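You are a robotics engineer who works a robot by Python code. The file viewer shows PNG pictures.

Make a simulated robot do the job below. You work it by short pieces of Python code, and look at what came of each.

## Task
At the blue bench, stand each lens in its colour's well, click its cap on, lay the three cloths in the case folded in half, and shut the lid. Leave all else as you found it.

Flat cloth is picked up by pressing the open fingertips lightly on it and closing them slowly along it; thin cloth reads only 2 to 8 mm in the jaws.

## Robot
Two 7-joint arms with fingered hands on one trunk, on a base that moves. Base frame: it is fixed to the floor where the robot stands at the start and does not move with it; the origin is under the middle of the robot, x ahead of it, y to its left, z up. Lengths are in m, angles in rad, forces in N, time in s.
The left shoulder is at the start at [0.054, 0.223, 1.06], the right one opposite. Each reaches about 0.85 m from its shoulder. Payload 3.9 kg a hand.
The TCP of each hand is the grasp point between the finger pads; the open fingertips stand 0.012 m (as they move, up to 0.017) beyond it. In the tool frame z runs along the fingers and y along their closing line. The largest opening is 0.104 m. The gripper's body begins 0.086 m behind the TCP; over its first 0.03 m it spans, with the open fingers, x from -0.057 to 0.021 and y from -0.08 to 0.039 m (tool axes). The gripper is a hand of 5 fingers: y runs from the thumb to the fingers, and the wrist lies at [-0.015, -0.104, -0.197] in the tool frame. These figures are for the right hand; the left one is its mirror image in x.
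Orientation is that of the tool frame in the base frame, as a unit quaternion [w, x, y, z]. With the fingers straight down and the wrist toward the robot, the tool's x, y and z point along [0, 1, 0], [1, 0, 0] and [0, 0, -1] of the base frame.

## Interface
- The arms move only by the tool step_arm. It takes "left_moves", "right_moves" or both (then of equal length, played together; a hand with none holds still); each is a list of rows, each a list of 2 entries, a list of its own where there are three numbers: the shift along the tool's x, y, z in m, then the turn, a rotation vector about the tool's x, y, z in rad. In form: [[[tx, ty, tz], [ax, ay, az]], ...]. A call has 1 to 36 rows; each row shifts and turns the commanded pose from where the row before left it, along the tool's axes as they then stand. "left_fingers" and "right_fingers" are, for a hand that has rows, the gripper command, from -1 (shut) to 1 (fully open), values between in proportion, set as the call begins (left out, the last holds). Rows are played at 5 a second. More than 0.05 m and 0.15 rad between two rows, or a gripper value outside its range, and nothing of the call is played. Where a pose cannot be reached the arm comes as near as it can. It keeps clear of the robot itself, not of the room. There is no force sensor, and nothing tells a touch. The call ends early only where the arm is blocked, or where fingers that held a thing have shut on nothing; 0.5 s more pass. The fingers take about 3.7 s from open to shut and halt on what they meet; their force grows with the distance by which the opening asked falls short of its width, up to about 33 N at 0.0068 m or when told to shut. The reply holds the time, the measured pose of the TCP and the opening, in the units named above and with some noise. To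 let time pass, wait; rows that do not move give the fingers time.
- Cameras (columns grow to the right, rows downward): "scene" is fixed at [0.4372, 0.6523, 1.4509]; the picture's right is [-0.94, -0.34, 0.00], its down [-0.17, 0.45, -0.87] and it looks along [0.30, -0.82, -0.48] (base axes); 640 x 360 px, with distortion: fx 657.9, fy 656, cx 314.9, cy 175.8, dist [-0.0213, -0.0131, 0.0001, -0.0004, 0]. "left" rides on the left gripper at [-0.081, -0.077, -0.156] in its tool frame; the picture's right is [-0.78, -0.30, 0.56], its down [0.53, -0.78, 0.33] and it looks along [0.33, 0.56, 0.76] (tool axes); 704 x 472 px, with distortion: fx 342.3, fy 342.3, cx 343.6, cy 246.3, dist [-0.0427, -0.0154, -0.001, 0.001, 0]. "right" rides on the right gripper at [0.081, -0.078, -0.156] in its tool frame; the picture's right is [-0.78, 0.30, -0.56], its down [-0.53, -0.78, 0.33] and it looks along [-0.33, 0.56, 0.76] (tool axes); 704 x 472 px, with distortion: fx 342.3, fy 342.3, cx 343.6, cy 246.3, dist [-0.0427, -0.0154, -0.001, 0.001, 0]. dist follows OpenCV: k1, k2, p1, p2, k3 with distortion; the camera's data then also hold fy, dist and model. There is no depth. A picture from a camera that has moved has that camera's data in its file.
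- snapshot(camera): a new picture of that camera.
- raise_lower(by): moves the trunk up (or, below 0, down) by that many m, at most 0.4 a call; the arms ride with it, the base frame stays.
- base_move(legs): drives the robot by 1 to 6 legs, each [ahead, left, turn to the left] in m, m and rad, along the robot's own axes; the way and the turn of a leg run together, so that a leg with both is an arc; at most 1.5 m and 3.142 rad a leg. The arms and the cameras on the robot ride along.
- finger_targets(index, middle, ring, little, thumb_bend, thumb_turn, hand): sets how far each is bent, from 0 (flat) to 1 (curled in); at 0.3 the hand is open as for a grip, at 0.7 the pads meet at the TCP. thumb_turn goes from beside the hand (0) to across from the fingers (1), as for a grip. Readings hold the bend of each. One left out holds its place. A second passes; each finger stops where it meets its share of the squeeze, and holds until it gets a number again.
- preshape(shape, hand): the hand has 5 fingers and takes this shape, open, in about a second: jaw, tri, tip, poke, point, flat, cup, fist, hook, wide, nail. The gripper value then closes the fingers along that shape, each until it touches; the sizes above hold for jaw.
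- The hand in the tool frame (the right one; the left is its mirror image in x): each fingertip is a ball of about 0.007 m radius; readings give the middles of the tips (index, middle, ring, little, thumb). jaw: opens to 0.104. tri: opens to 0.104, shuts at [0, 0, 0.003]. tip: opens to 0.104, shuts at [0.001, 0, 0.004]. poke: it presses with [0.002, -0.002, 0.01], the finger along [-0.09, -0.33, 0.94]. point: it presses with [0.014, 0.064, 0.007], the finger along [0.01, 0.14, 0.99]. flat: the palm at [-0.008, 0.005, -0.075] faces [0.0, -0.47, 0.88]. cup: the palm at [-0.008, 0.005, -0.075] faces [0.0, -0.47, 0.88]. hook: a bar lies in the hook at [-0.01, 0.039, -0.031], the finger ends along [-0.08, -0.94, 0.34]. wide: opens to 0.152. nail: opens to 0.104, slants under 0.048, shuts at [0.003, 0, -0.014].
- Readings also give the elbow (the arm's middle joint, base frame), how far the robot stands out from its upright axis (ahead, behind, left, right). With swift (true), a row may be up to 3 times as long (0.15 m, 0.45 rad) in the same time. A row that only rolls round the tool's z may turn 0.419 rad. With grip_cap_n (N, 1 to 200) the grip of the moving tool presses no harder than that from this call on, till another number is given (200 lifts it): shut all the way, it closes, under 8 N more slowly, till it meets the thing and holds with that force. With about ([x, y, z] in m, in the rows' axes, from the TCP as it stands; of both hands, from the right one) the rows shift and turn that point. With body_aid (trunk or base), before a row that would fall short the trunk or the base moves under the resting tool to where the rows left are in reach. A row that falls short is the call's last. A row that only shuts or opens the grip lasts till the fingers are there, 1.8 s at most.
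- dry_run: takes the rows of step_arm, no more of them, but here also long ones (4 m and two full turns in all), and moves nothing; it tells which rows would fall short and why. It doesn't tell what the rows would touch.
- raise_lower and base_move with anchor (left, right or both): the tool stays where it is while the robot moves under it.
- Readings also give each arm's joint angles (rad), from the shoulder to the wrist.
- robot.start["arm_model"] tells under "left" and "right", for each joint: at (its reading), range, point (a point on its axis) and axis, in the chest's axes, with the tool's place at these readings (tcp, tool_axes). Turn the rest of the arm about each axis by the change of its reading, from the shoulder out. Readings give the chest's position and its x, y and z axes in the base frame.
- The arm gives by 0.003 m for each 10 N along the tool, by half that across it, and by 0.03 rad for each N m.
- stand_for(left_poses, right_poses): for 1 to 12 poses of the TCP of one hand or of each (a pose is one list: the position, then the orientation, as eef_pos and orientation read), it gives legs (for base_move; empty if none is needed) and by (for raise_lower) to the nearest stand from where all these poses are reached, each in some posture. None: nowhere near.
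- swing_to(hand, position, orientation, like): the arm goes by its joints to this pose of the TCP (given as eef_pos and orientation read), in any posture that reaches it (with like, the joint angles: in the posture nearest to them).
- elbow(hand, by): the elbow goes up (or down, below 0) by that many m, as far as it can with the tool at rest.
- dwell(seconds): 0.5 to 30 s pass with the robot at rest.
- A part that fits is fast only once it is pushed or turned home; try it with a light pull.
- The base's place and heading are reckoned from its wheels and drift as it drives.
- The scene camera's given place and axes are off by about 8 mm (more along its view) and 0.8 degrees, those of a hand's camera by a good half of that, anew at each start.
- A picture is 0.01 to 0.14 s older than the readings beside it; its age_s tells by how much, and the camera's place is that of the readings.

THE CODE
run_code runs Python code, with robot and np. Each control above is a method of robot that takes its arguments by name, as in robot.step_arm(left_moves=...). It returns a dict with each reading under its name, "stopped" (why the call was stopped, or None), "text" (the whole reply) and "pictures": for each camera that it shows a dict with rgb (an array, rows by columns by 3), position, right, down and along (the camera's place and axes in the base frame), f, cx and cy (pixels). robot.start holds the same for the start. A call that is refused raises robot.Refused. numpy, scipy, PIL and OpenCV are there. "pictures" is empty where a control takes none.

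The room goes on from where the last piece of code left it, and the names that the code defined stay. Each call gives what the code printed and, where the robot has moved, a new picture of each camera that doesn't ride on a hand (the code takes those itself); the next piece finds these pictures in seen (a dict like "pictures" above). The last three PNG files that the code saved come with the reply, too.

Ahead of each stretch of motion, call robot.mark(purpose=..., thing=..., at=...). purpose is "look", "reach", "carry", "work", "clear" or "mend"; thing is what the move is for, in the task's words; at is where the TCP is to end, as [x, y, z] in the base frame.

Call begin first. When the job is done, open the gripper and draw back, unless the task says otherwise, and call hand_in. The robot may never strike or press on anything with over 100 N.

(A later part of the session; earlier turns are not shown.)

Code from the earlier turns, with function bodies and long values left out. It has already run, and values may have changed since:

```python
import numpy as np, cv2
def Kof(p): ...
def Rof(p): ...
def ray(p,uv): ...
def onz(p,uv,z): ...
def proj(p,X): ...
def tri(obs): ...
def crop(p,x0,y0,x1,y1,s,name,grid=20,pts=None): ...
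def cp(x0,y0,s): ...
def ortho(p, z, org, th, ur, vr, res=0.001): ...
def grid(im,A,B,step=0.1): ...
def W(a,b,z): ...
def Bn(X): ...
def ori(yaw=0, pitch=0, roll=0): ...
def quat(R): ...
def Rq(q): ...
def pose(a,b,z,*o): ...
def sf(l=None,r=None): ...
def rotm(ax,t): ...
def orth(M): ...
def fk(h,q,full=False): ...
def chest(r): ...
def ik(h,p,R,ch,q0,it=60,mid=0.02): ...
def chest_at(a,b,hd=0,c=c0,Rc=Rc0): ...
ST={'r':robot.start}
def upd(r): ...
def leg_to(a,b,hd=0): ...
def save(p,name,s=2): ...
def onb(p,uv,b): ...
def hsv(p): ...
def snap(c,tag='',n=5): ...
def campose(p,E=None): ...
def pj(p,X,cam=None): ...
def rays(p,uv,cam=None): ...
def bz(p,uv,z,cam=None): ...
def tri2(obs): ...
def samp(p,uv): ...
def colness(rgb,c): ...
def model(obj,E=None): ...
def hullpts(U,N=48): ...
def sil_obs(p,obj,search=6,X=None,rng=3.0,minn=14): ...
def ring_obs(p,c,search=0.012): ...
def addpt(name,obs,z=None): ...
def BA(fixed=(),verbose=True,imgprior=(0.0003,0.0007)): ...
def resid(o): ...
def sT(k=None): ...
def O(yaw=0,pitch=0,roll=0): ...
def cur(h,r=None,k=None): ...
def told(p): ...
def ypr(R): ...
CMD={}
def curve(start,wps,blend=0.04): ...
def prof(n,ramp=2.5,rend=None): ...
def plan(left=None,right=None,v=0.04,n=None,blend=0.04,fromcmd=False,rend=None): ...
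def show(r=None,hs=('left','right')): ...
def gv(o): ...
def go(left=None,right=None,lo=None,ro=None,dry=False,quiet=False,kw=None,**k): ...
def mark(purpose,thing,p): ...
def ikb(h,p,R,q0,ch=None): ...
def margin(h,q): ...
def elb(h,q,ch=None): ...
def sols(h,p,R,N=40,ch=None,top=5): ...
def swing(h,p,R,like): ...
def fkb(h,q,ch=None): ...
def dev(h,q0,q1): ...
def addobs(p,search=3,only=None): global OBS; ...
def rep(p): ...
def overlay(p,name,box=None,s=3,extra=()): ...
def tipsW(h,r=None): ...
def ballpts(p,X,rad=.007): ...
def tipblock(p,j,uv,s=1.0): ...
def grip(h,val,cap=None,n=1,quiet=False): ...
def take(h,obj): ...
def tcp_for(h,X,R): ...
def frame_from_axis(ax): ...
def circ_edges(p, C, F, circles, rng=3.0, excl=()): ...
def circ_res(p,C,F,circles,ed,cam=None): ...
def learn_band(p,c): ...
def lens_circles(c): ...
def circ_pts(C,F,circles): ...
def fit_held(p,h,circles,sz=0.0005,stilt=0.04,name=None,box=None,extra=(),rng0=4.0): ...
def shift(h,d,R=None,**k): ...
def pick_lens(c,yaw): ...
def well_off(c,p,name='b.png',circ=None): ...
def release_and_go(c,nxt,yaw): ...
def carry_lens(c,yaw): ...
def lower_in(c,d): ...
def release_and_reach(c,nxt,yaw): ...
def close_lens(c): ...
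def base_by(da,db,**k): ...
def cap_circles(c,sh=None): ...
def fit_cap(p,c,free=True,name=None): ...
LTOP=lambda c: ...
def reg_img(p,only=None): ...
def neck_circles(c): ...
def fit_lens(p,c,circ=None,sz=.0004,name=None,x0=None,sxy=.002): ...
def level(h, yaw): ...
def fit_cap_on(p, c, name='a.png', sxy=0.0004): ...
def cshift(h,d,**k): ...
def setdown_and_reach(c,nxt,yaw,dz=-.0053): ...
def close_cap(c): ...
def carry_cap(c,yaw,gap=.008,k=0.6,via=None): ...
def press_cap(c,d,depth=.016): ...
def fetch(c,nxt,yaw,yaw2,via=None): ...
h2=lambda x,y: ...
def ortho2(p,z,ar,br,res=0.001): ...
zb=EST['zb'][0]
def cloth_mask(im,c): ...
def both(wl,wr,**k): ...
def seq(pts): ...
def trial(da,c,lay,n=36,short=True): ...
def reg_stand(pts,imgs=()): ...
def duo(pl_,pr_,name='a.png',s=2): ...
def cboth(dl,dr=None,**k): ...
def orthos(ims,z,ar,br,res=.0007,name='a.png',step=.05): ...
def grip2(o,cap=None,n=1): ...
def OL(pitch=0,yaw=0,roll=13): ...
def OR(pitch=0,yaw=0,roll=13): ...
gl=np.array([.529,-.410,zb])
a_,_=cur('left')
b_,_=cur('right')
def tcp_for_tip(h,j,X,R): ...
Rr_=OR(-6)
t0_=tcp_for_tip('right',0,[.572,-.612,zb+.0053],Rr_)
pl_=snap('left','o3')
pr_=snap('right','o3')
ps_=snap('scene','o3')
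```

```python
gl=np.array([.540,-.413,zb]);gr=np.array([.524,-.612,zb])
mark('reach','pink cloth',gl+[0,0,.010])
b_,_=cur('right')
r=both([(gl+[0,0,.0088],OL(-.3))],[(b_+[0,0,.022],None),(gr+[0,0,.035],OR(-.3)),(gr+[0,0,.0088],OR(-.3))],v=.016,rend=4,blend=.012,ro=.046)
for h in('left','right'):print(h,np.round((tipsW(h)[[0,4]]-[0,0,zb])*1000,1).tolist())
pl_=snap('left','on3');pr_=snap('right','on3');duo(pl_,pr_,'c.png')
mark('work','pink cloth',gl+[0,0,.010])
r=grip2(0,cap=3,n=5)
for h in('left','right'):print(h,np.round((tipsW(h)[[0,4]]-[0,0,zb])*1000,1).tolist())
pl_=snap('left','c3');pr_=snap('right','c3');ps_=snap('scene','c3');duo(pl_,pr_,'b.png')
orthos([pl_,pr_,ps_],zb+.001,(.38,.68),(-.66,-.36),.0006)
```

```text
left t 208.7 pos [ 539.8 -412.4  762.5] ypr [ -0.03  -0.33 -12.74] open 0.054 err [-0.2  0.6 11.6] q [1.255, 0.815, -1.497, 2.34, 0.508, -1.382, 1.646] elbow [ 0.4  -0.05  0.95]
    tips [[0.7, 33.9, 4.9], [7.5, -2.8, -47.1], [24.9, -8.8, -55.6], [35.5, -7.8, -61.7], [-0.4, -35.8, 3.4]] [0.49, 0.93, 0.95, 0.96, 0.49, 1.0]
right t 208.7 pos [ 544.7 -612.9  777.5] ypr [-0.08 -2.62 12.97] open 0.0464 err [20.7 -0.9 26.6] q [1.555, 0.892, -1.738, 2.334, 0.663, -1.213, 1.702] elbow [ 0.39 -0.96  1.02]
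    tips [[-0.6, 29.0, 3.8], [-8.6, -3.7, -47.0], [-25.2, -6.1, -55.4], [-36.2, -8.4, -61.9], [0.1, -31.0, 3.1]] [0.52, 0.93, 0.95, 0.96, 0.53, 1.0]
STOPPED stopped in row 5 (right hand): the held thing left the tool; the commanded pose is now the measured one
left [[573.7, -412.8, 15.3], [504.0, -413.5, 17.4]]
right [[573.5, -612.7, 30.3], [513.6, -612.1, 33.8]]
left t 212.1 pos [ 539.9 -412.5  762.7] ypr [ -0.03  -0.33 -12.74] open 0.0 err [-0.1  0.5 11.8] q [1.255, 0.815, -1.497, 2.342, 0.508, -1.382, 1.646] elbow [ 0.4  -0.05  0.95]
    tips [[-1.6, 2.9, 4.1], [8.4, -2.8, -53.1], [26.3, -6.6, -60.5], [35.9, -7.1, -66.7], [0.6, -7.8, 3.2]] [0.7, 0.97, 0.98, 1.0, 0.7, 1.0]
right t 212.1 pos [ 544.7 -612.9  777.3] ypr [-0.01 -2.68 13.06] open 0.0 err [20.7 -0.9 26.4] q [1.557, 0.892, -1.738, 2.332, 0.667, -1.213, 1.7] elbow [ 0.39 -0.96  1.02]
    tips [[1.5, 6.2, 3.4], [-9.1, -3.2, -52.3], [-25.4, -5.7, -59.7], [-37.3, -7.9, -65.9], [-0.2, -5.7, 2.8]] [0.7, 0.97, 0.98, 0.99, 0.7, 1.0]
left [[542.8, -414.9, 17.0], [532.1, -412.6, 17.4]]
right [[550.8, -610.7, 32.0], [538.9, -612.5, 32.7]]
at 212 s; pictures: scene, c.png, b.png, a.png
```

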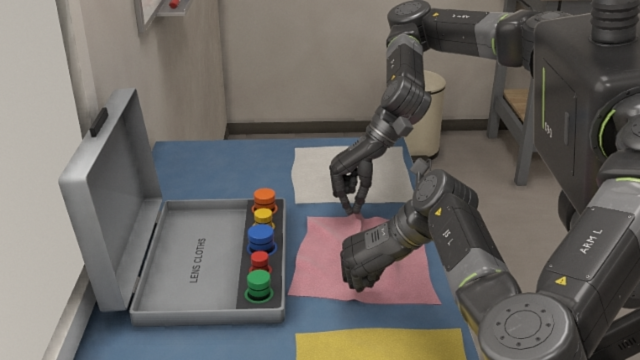

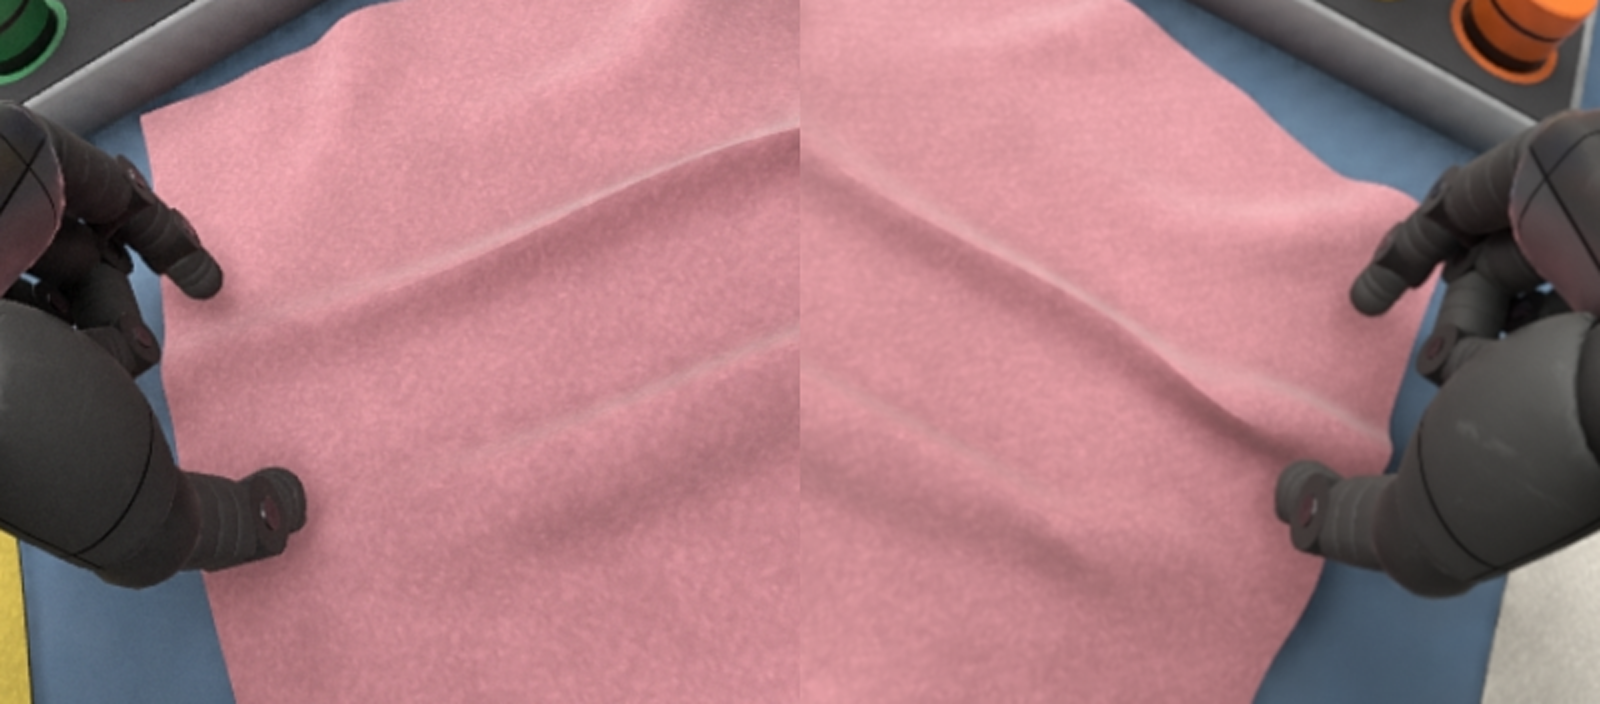

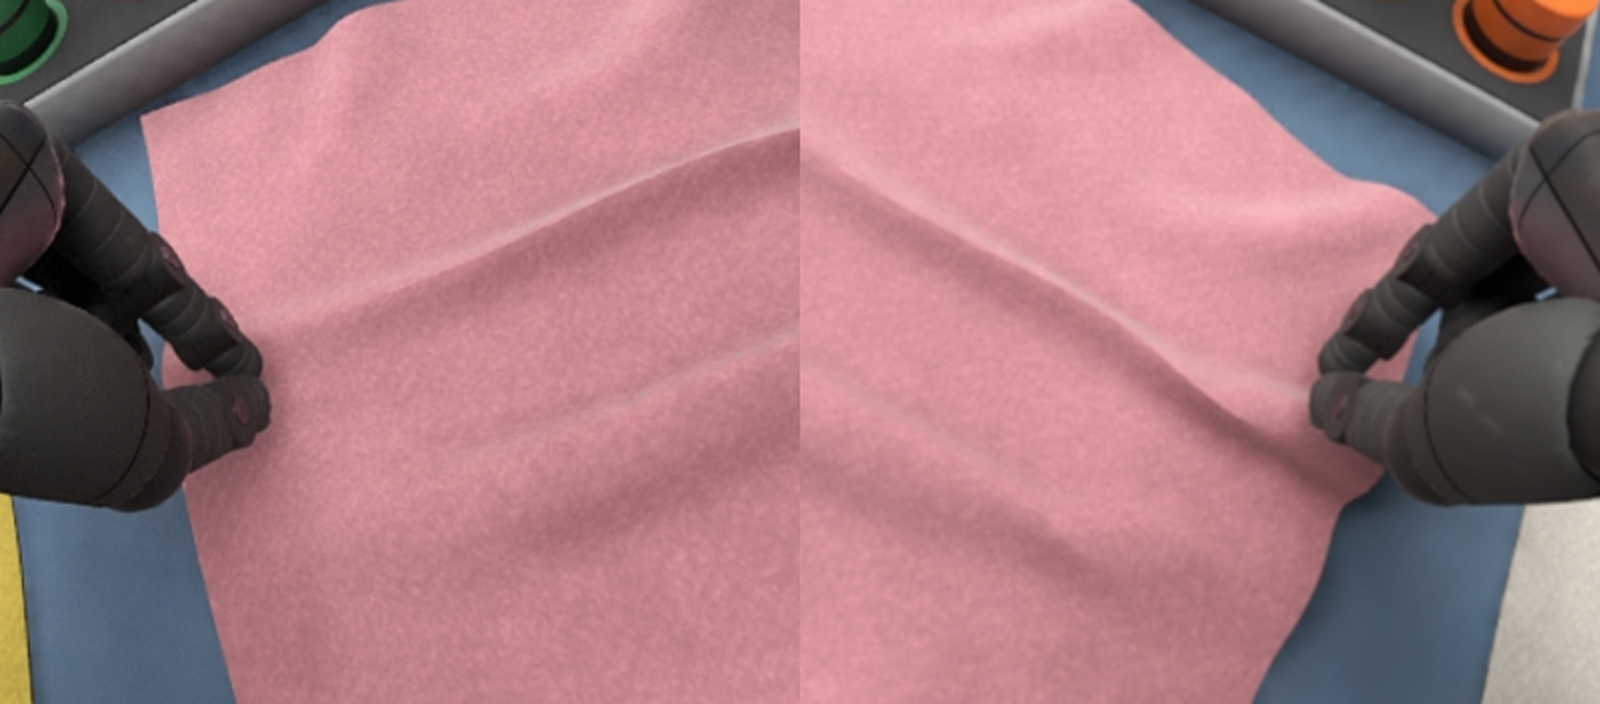

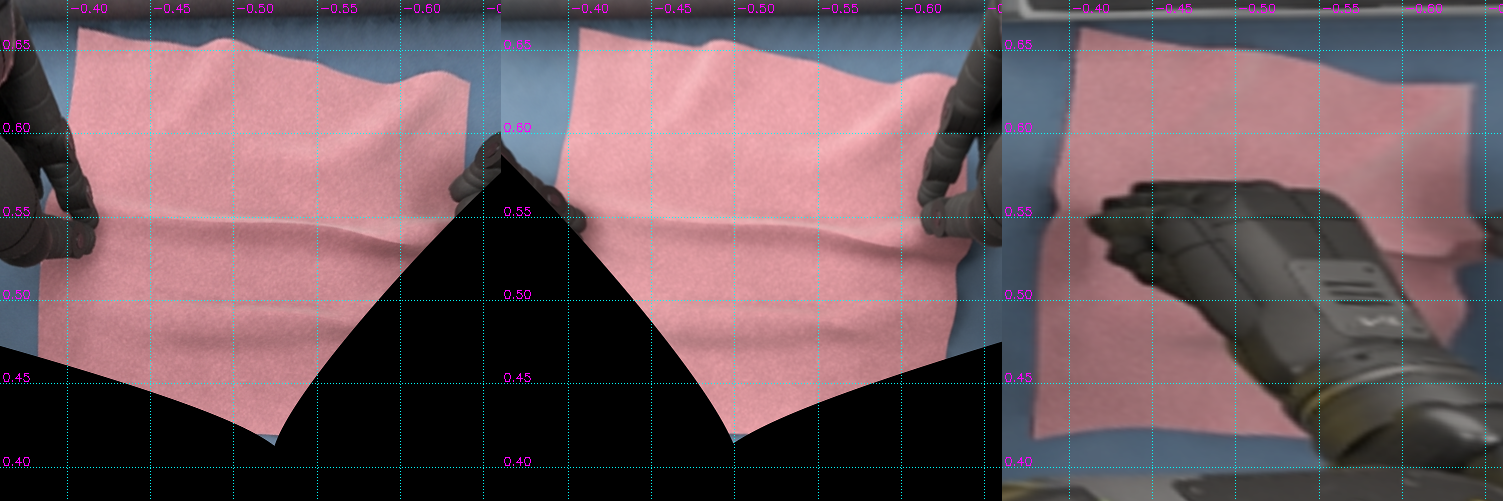

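```python
mark('mend','pink cloth',gl+[0,0,.010])
r=both([(gl+[0,0,.021],OL(-.3))],[(gr+[0,0,.033],OR(-.3))],n=9,lo=.054,ro=.046,kw=dict(grip_cap_n=10))
if not r['stopped'] and r['left_opening']>.05:
    r=both([(gl+[0,0,.0088],OL(-.3))],[(gr+[0,0,.0088],OR(-.3))],v=.009,rend=3)
for h in('left','right'):print(h,np.round((tipsW(h)[[0,4]]-[0,0,zb])*1000,1).tolist())
pl_=snap('left','on3');pr_=snap('right','on3');duo(pl_,pr_,'c.png')
```

```text
left t 214.5 pos [ 539.9 -412.5  762.7] ypr [ -0.03  -0.33 -12.74] open 0.0543 err [-0.1  0.5 -0.4] q [1.255, 0.815, -1.497, 2.34, 0.51, -1.382, 1.646] elbow [ 0.4  -0.05  0.95]
    tips [[-0.2, 34.3, 4.1], [9.5, -2.7, -46.3], [24.3, -7.4, -53.9], [35.6, -9.9, -61.3], [0.2, -34.6, 3.4]] [0.49, 0.93, 0.95, 0.96, 0.5, 1.0]
right t 214.5 pos [ 524.1 -612.1  774.9] ypr [-0.11 -0.39 12.95] open 0.0464 err [ 0.1 -0.1 -0.2] q [1.511, 0.904, -1.751, 2.416, 0.553, -1.271, 1.763] elbow [ 0.39 -0.97  1.01]
    tips [[-0.1, 29.2, 3.8], [-9.3, -4.0, -47.0], [-24.8, -6.9, -55.0], [-35.8, -8.1, -61.9], [0.7, -30.8, 2.9]] [0.51, 0.93, 0.95, 0.96, 0.52, 1.0]
left t 216.0 pos [ 540.  -413.7  752.1] ypr [  0.02  -0.17 -13.19] open 0.0543 err [-0.  -0.7  1.2] q [1.227, 0.815, -1.508, 2.325, 0.473, -1.356, 1.651] elbow [ 0.4  -0.05  0.95]
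    tips [[-0.2, 34.3, 4.1], [9.5, -2.7, -46.3], [24.3, -7.4, -53.9], [35.6, -9.9, -61.3], [0.2, -34.6, 3.4]] [0.49, 0.93, 0.95, 0.96, 0.49, 1.0]
right t 216.0 pos [ 523.8 -612.1  752.3] ypr [ 0.01  0.2  12.94] open 0.0464 err [-0.2 -0.1  1.4] q [1.447, 0.897, -1.775, 2.388, 0.457, -1.246, 1.777] elbow [ 0.39 -0.97  1.  ]
    tips [[-0.1, 29.2, 3.8], [-9.3, -4.0, -47.0], [-24.8, -6.9, -55.0], [-35.8, -8.1, -61.9], [0.7, -30.8, 2.9]] [0.51, 0.93, 0.95, 0.96, 0.52, 1.0]
left [[574.3, -414.8, 6.0], [505.4, -414.3, 6.8]]
right [[553.0, -611.4, 6.6], [493.0, -610.8, 7.4]]
at 216 s; pictures: scene, c.png
```

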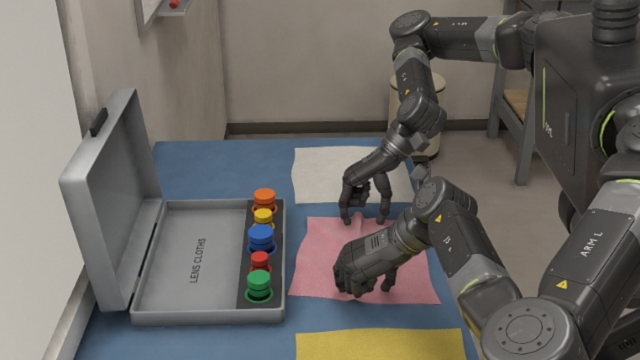

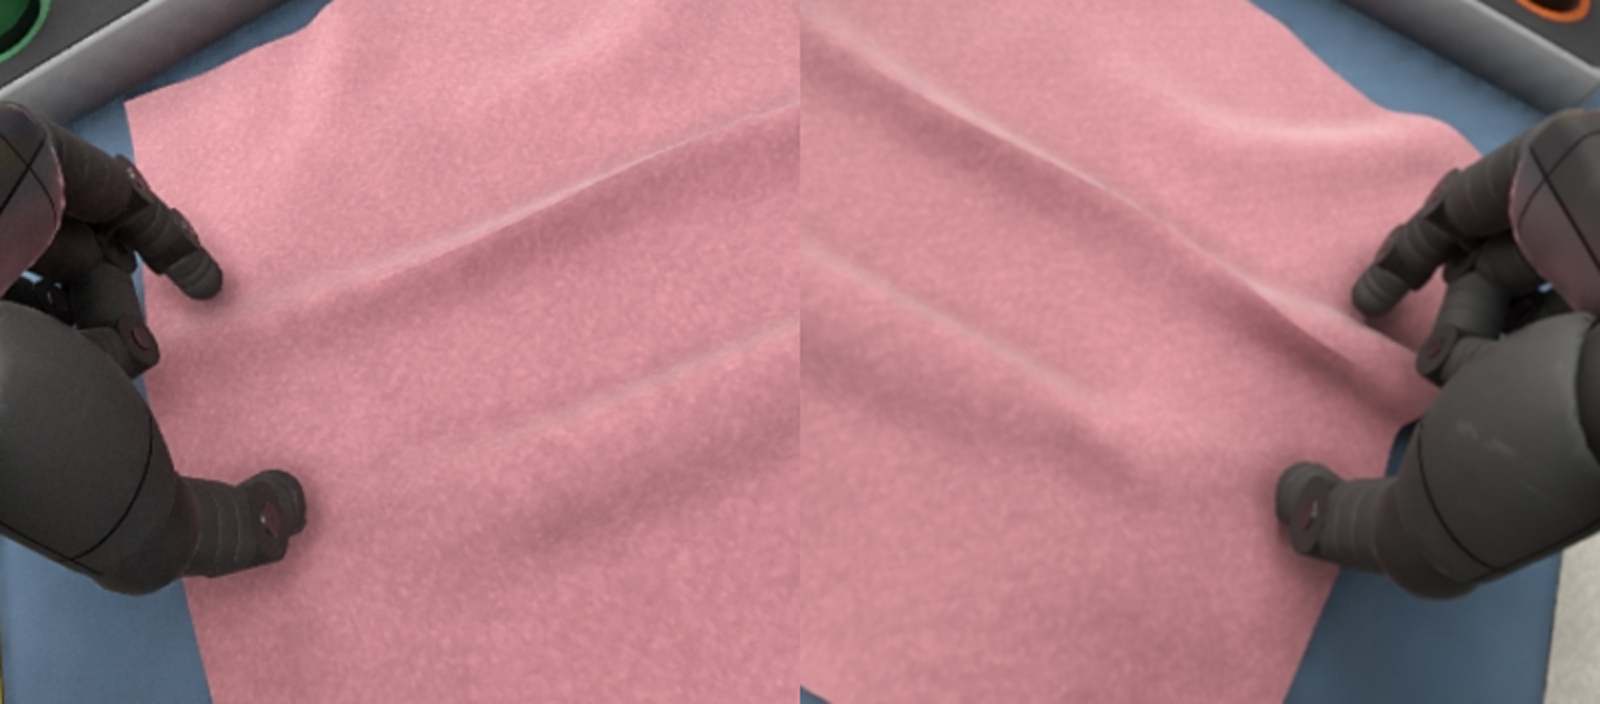

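```python
mark('work','pink cloth',gl+[0,0,.010])
r=grip2(0,cap=3,n=1)
def look(tag,ar=(.38,.68),br=(-.66,-.36),z=None):
    global pl_,pr_,ps_
    for h in('left','right'):print(h,np.round((tipsW(h)[[0,4]]-[0,0,zb])*1000,1).tolist())
    pl_=snap('left',tag);pr_=snap('right',tag);ps_=snap('scene',tag);duo(pl_,pr_,'b.png')
    orthos([pl_,pr_,ps_],z or zb+.001,ar,br,(ar[1]-ar[0]+br[1]-br[0])/1000)
look('c3')
```

```text
left t 219.6 pos [ 539.1 -414.1  752.9] ypr [ -0.    -0.36 -13.32] open 0.0 err [-0.9 -1.1  2. ] q [1.229, 0.815, -1.506, 2.327, 0.478, -1.358, 1.651] elbow [ 0.4  -0.05  0.95]
    tips [[-0.9, 7.8, 4.2], [8.1, -3.3, -50.8], [24.8, -5.9, -60.7], [35.9, -8.4, -65.1], [0.1, -7.4, 4.1]] [0.68, 0.96, 0.98, 0.99, 0.7, 1.0]
right t 219.6 pos [ 523.8 -612.1  752.1] ypr [-0.07  0.13 13.03] open 0.011 err [-0.2 -0.1  1.2] q [1.447, 0.895, -1.775, 2.386, 0.461, -1.246, 1.777] elbow [ 0.39 -0.97  1.  ]
    tips [[0.8, 12.8, 2.8], [-8.0, -3.1, -53.9], [-25.1, -7.3, -60.0], [-35.9, -6.9, -65.9], [0.6, -8.0, 2.3]] [0.67, 0.97, 0.98, 0.99, 0.67, 1.0]
left [[546.9, -415.9, 6.9], [531.7, -414.9, 6.8]]
right [[536.6, -610.7, 7.5], [515.8, -611.0, 7.9]]
at 220 s; pictures: scene, b.png, a.png
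```

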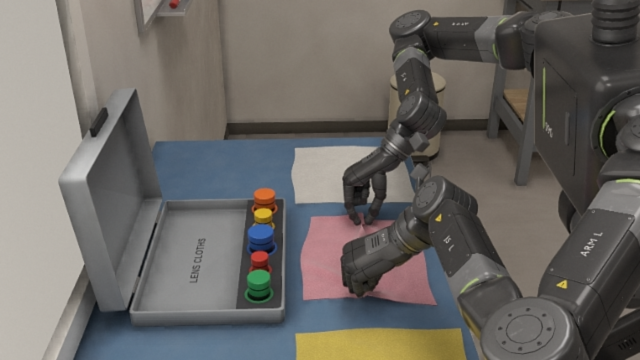

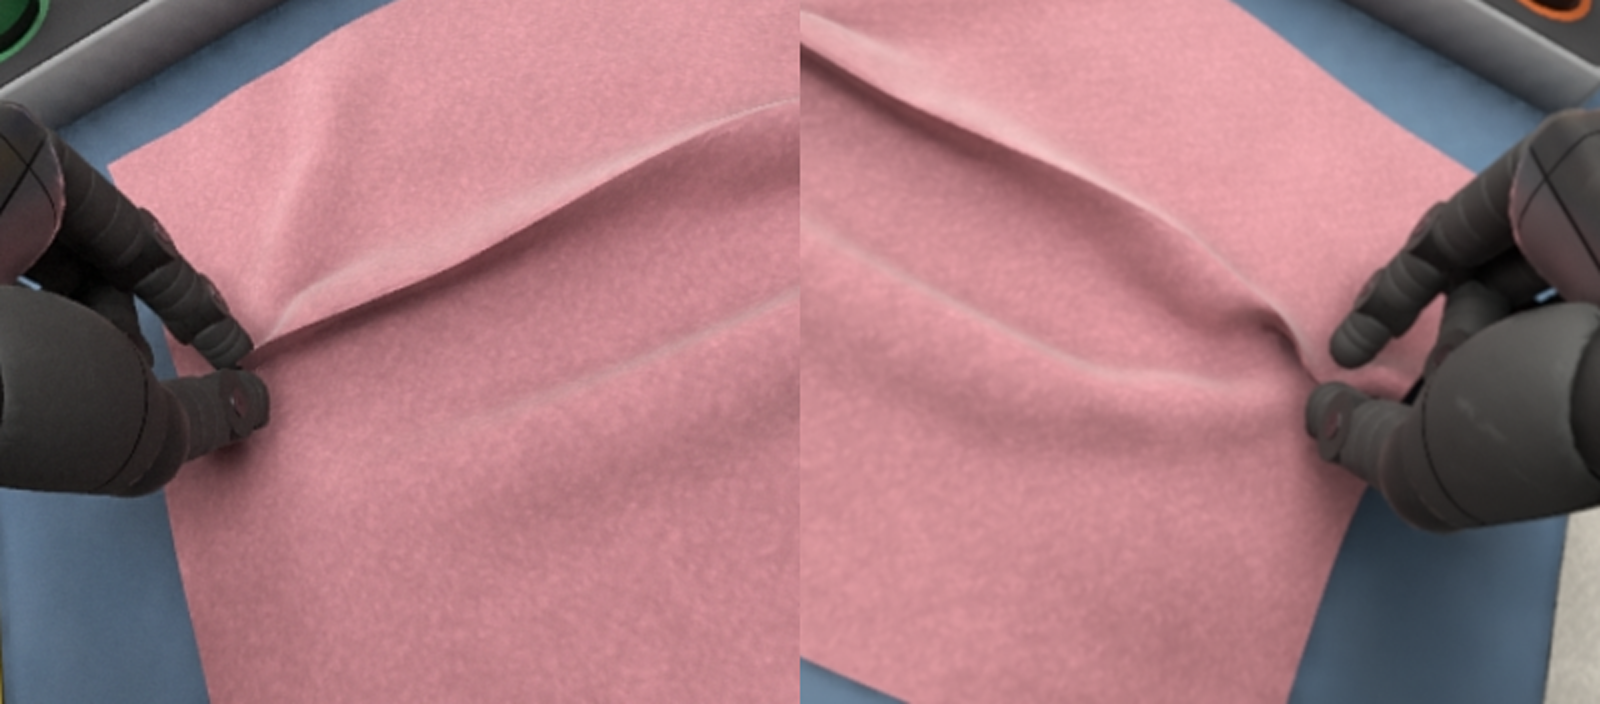

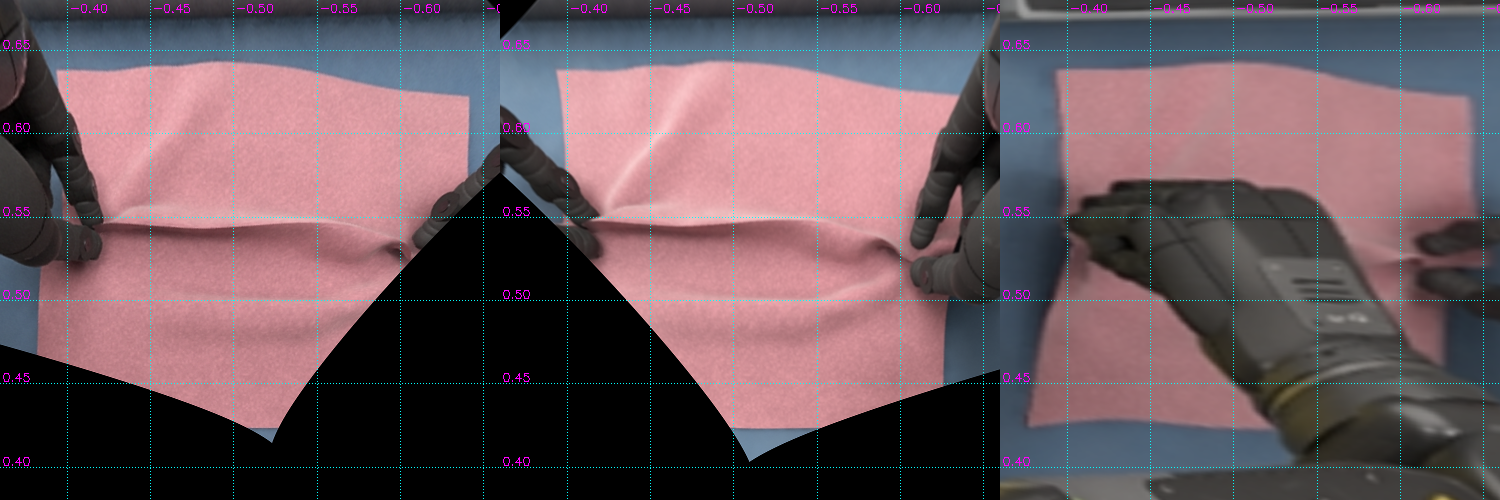

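```python
import inspect
show()
look('c0',(0.38,0.70),(-0.68,-0.34),zb+0.002)
```

```text
left t 219.6 pos [ 539.1 -414.1  752.9] ypr [ -0.    -0.36 -13.32] open 0.0 err [-0.9 -1.1  2. ] q [1.229, 0.815, -1.506, 2.327, 0.478, -1.358, 1.651] elbow [ 0.4  -0.05  0.95]
    tips [[-0.9, 7.8, 4.2], [8.1, -3.3, -50.8], [24.8, -5.9, -60.7], [35.9, -8.4, -65.1], [0.1, -7.4, 4.1]] [0.68, 0.96, 0.98, 0.99, 0.7, 1.0]
right t 219.6 pos [ 523.8 -612.1  752.1] ypr [-0.07  0.13 13.03] open 0.011 err [-0.2 -0.1  1.2] q [1.447, 0.895, -1.775, 2.386, 0.461, -1.246, 1.777] elbow [ 0.39 -0.97  1.  ]
    tips [[0.8, 12.8, 2.8], [-8.0, -3.1, -53.9], [-25.1, -7.3, -60.0], [-35.9, -6.9, -65.9], [0.6, -8.0, 2.3]] [0.67, 0.97, 0.98, 0.99, 0.67, 1.0]
left [[546.9, -415.9, 6.9], [531.7, -414.9, 6.8]]
right [[536.6, -610.7, 7.5], [515.8, -611.0, 7.9]]
at 220 s; pictures: b.png, a.png
```

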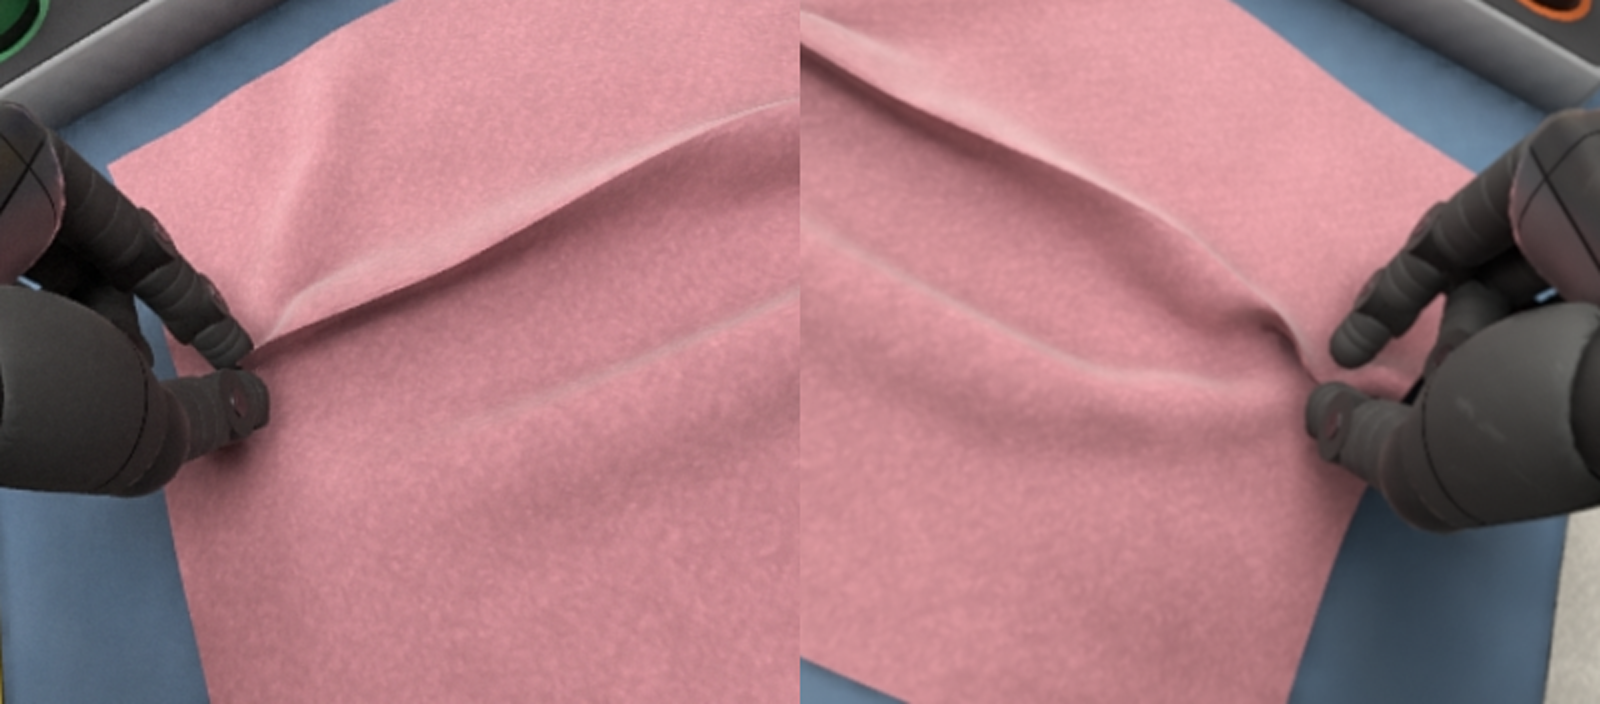

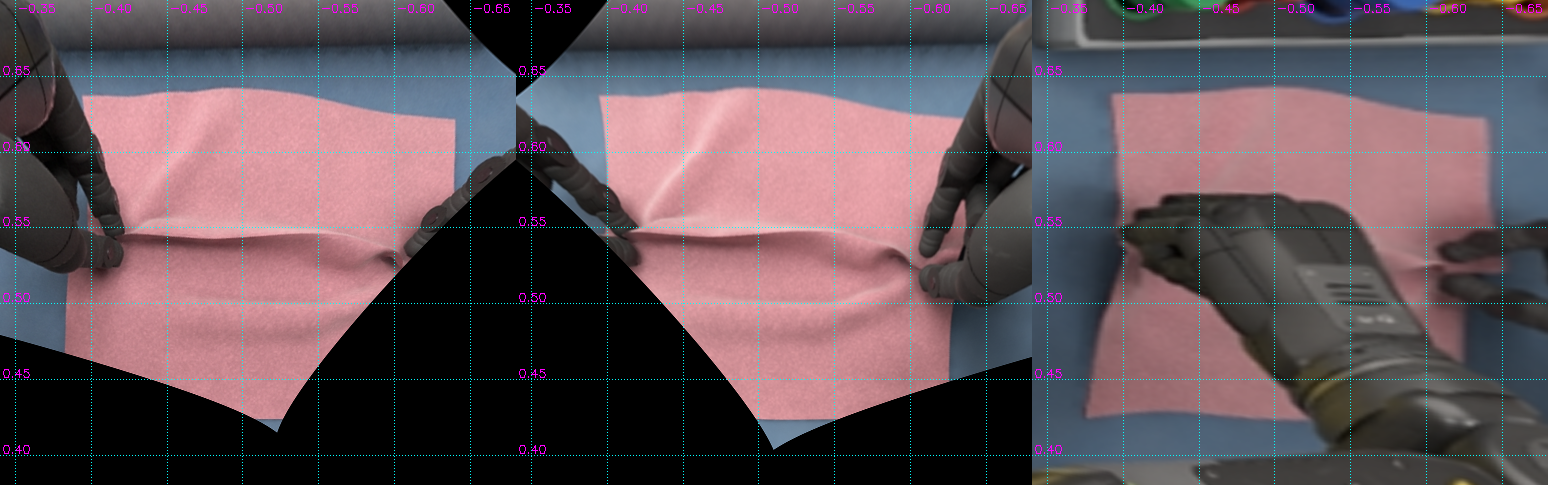

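```python
mark('reach','pink cloth',cur('right')[0])
r=grip2(0,cap=12,n=2)
if not r['stopped']:
    mark('carry','pink cloth',CMD['right'][0]+np.array([0.004,0,0.03]))
    r=cboth([0.002,0,0.03],[0.006,0,0.03],v=0.008)
look('c1',(0.38,0.70),(-0.68,-0.34),zb+0.002)
```

```text
left t 220.5 pos [ 539.4 -414.1  752.6] ypr [ -0.    -0.36 -13.32] open 0.0 err [-0.6 -1.1  1.7] q [1.227, 0.815, -1.506, 2.327, 0.476, -1.358, 1.651] elbow [ 0.4  -0.05  0.95]
    tips [[-1.0, 6.5, 3.7], [8.8, -3.4, -57.5], [25.6, -5.0, -65.0], [37.1, -5.2, -69.4], [-0.1, -6.1, 3.3]] [0.69, 1.0, 1.0, 1.0, 0.7, 1.0]
right t 220.5 pos [ 524.2 -612.2  751.8] ypr [-0.07  0.13 13.03] open 0.0091 err [ 0.2 -0.2  0.9] q [1.447, 0.895, -1.775, 2.386, 0.459, -1.246, 1.777] elbow [ 0.39 -0.97  1.  ]
    tips [[0.9, 8.4, 3.1], [-8.5, -1.7, -58.3], [-25.2, -4.7, -64.9], [-36.6, -5.6, -70.5], [1.1, -5.9, 1.3]] [0.7, 1.0, 1.0, 1.0, 0.72, 1.0]
left t 222.2 pos [ 541.2 -413.6  781.2] ypr [ -0.    -0.33 -13.17] open 0.0 err [-0.8 -0.6  0.3] q [1.281, 0.817, -1.456, 2.36, 0.565, -1.408, 1.635] elbow [ 0.41 -0.05  0.96]
    tips [[-1.0, 6.5, 3.7], [9.7, -1.9, -59.4], [25.6, -5.0, -65.0], [37.1, -5.2, -69.4], [-0.1, -6.1, 3.3]] [0.69, 1.0, 1.0, 1.0, 0.7, 1.0]
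right t 222.2 pos [ 529.8 -611.7  781.2] ypr [-0.06  0.04 12.97] open 0.0072 err [-0.2  0.3  0.3] q [1.529, 0.902, -1.74, 2.409, 0.572, -1.269, 1.752] elbow [ 0.39 -0.97  1.01]
    tips [[0.9, 8.1, 2.3], [-8.4, -1.6, -59.4], [-25.2, -4.7, -64.9], [-37.5, -6.3, -70.9], [1.1, -5.9, 1.3]] [0.7, 1.0, 1.0, 1.0, 0.71, 1.0]
left [[547.7, -415.4, 35.7], [535.1, -414.4, 36.0]]
right [[537.9, -610.3, 37.1], [523.9, -610.3, 38.1]]
at 222 s; pictures: scene, b.png, a.png
```

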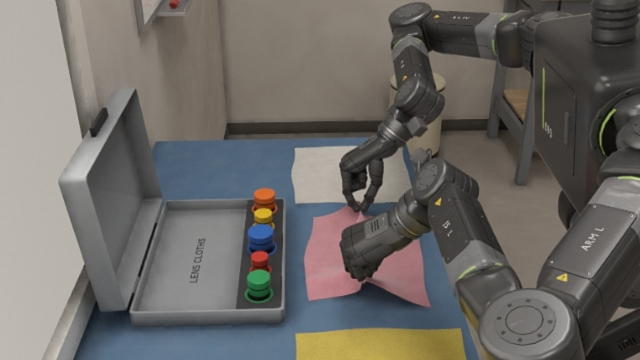

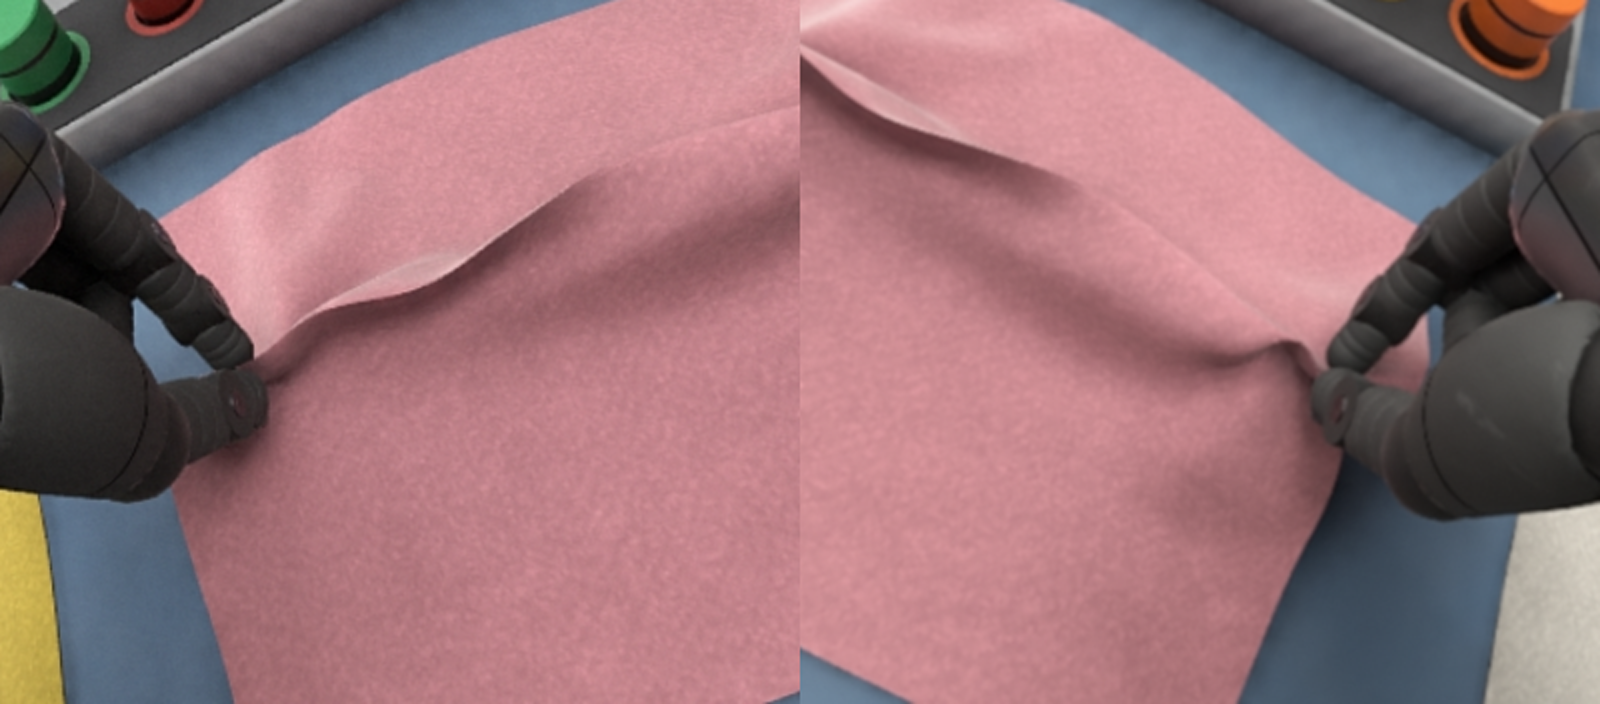

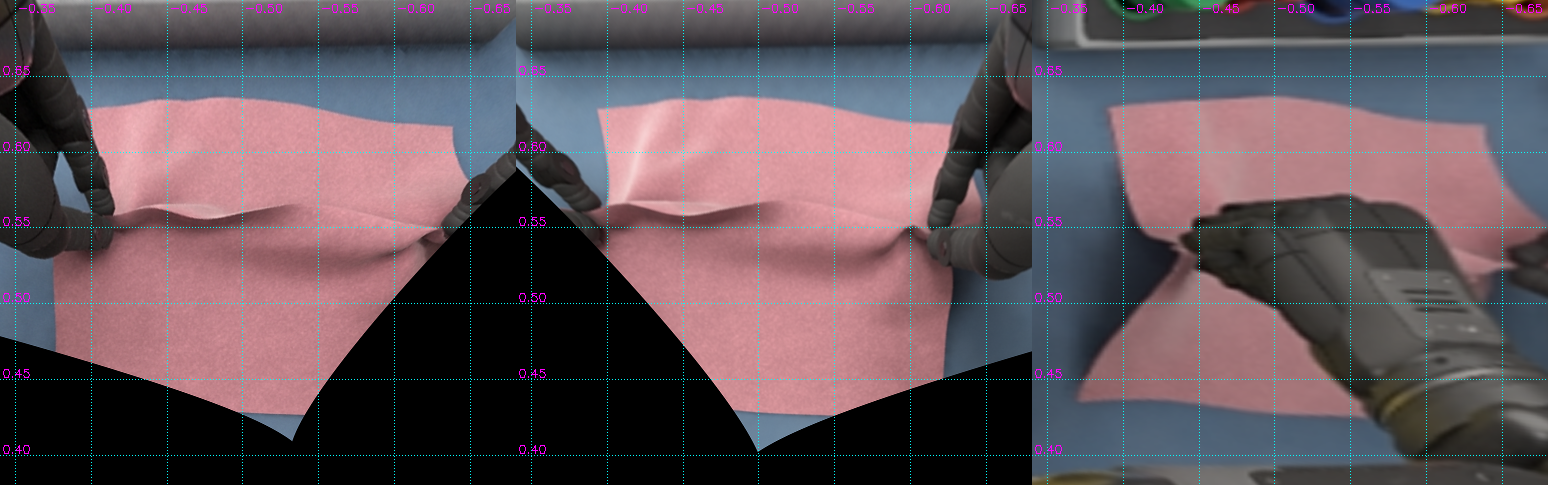

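```python
bl,br=-0.402,-0.602
wl=[((0.553,-0.410,0.83),OL(0)),((0.58,-0.405,0.885),OL(0)),((0.61,bl,0.92),OL(3))]
wr=[((0.548,-0.610,0.83),OR(0)),((0.58,-0.605,0.885),OR(0)),((0.61,br,0.92),OR(3))]
wl2=[((0.70,bl,0.94),OL(8)),((0.80,bl,0.935),OL(12)),((0.875,bl,0.90),OL(15)),((0.875,bl,0.86),OL(15)),((0.79,bl,0.775),OL(15))]
wr2=[((0.70,br,0.94),OR(8)),((0.80,br,0.935),OR(12)),((0.875,br,0.90),OR(15)),((0.875,br,0.86),OR(15)),((0.79,br,0.775),OR(15))]
_=both(wl+wl2,wr+wr2,v=0.03,dry=True,fromcmd=True)
```

```text
22 rows: every row is in reach
left fingertips at the last pose, as now bent (base frame): [[0.89, -0.084, 0.774], [0.859, -0.07, 0.828], [0.85, -0.056, 0.83], [0.844, -0.044, 0.832], [0.877, -0.088, 0.771]]
right fingertips at the last pose, as now bent (base frame): [[0.962, -0.266, 0.777], [0.947, -0.296, 0.83], [0.95, -0.314, 0.831], [0.953, -0.327, 0.834], [0.95, -0.271, 0.774]]
at 222 s; pictures: scene
```

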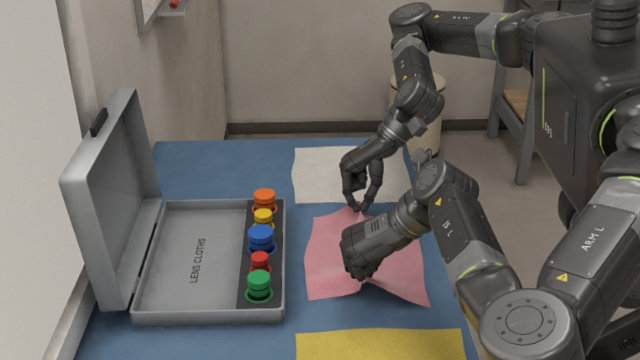

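```python
mark('carry','pink cloth',(0.61,br,0.92))
r=both(wl,wr,v=0.02,fromcmd=True)
pl_=snap('left','c2');pr_=snap('right','c2');ps_=snap('scene','c2')
from PIL import Image
Image.fromarray(np.hstack([pl_['rgb'],pr_['rgb']]).astype(np.uint8)).save('b.png')
crop(ps_,200,100,480,330,4,'a.png')
```

```text
left t 225.0 pos [ 609.5 -401.6  920. ] ypr [ -0.04   2.91 -13.19] open 0.0 err [-0.5  0.4 -0. ] q [1.571, 0.803, -1.234, 2.213, 0.969, -1.473, 1.428] elbow [ 0.43 -0.05  1.03]
    tips [[-1.0, 6.5, 3.7], [9.7, -1.9, -59.4], [25.6, -5.0, -65.0], [37.1, -5.2, -69.4], [-0.1, -6.1, 3.3]] [0.69, 1.0, 1.0, 1.0, 0.7, 1.0]
right t 225.0 pos [ 609.3 -602.2  921.2] ypr [ 0.    3.11 12.97] open 0.0072 err [-0.7 -0.2  1.2] q [1.827, 0.831, -1.525, 2.203, 1.033, -1.306, 1.511] elbow [ 0.41 -0.95  1.09]
    tips [[0.9, 8.1, 2.3], [-8.4, -1.6, -59.4], [-25.2, -4.7, -64.9], [-37.5, -6.3, -70.9], [1.1, -5.9, 1.3]] [0.7, 1.0, 1.0, 1.0, 0.71, 1.0]
at 227 s; pictures: scene, b.png, a.png
```

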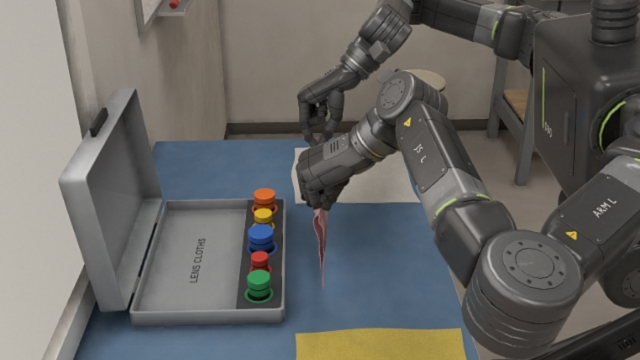

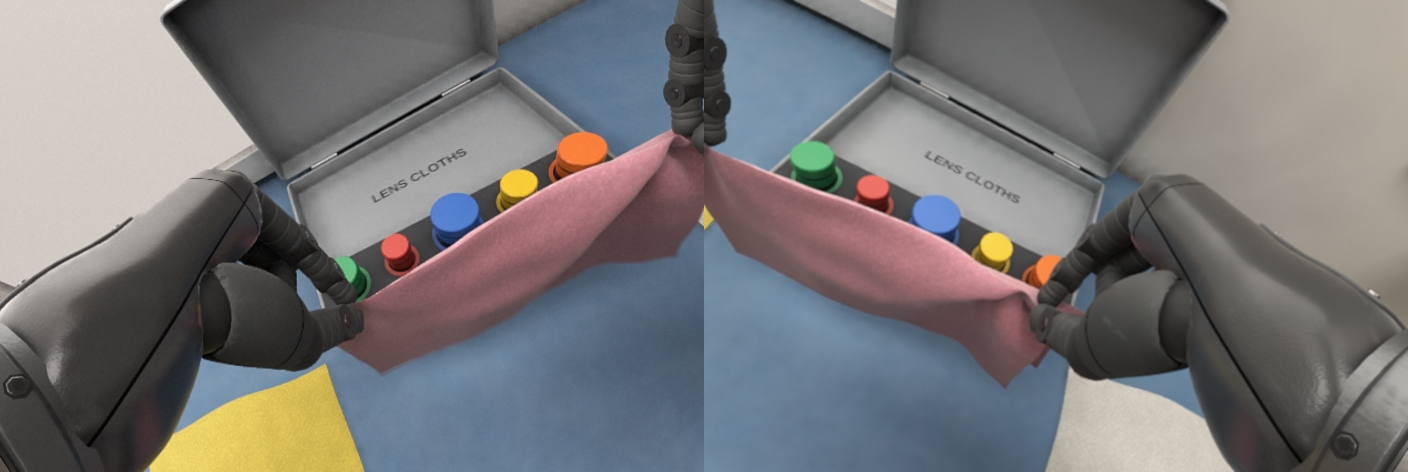

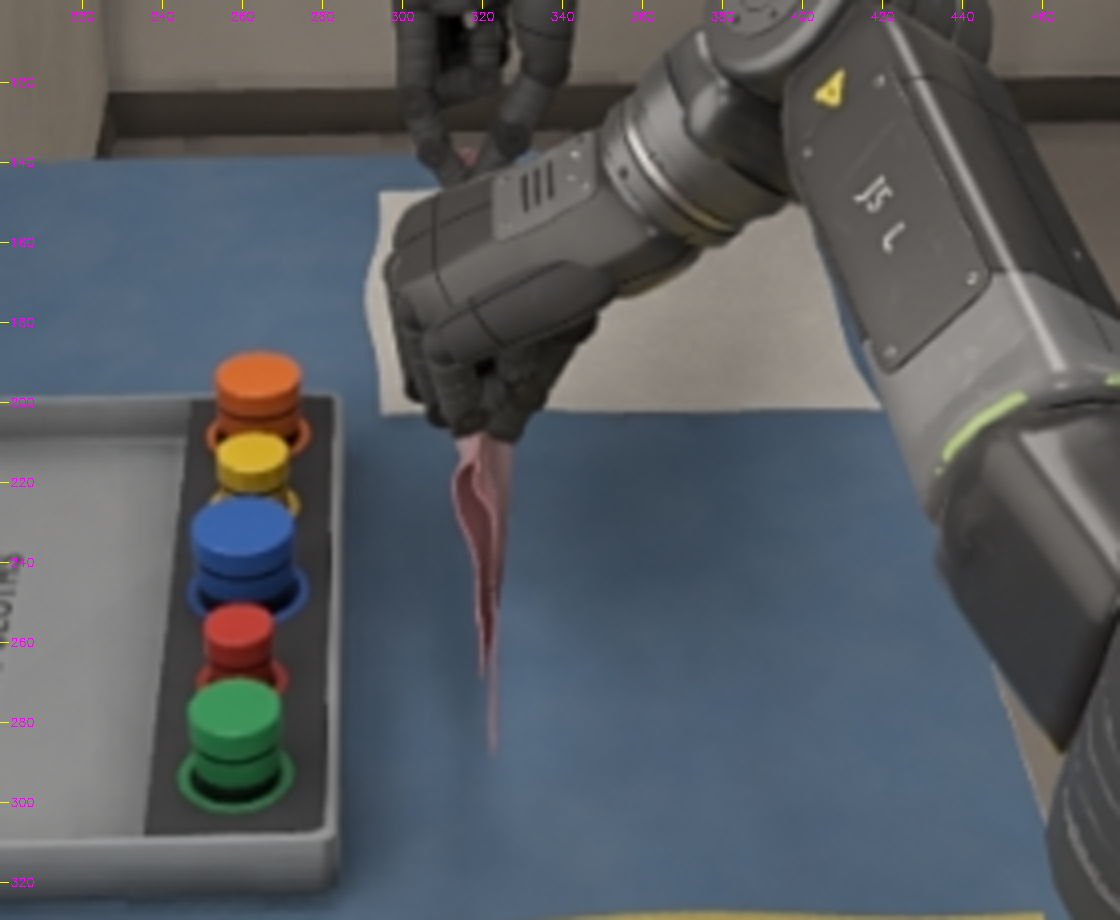

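```python
crop(pl_,300,240,460,400,5,'a.png');crop(pr_,240,260,400,420,5,'b.png');crop(pl_,560,100,704,280,5,'c.png')
print(tri2([(pl_,(383,374)),(pr_,(33,252)),(ps_,(322.5,287))]))
print(tri2([(pl_,(675,257)),(pr_,(302,387))]))
```

```text
(array([ 0.60627233, -0.37965825,  0.77956337]), [[-0.2, -0.3], [0.6, -0.3], [0.5, 0.1]])
(array([ 0.59380252, -0.62334461,  0.79102981]), [[-1.0, -1.3], [-0.6, 1.4]])
at 227 s; pictures: a.png, b.png, c.png
```

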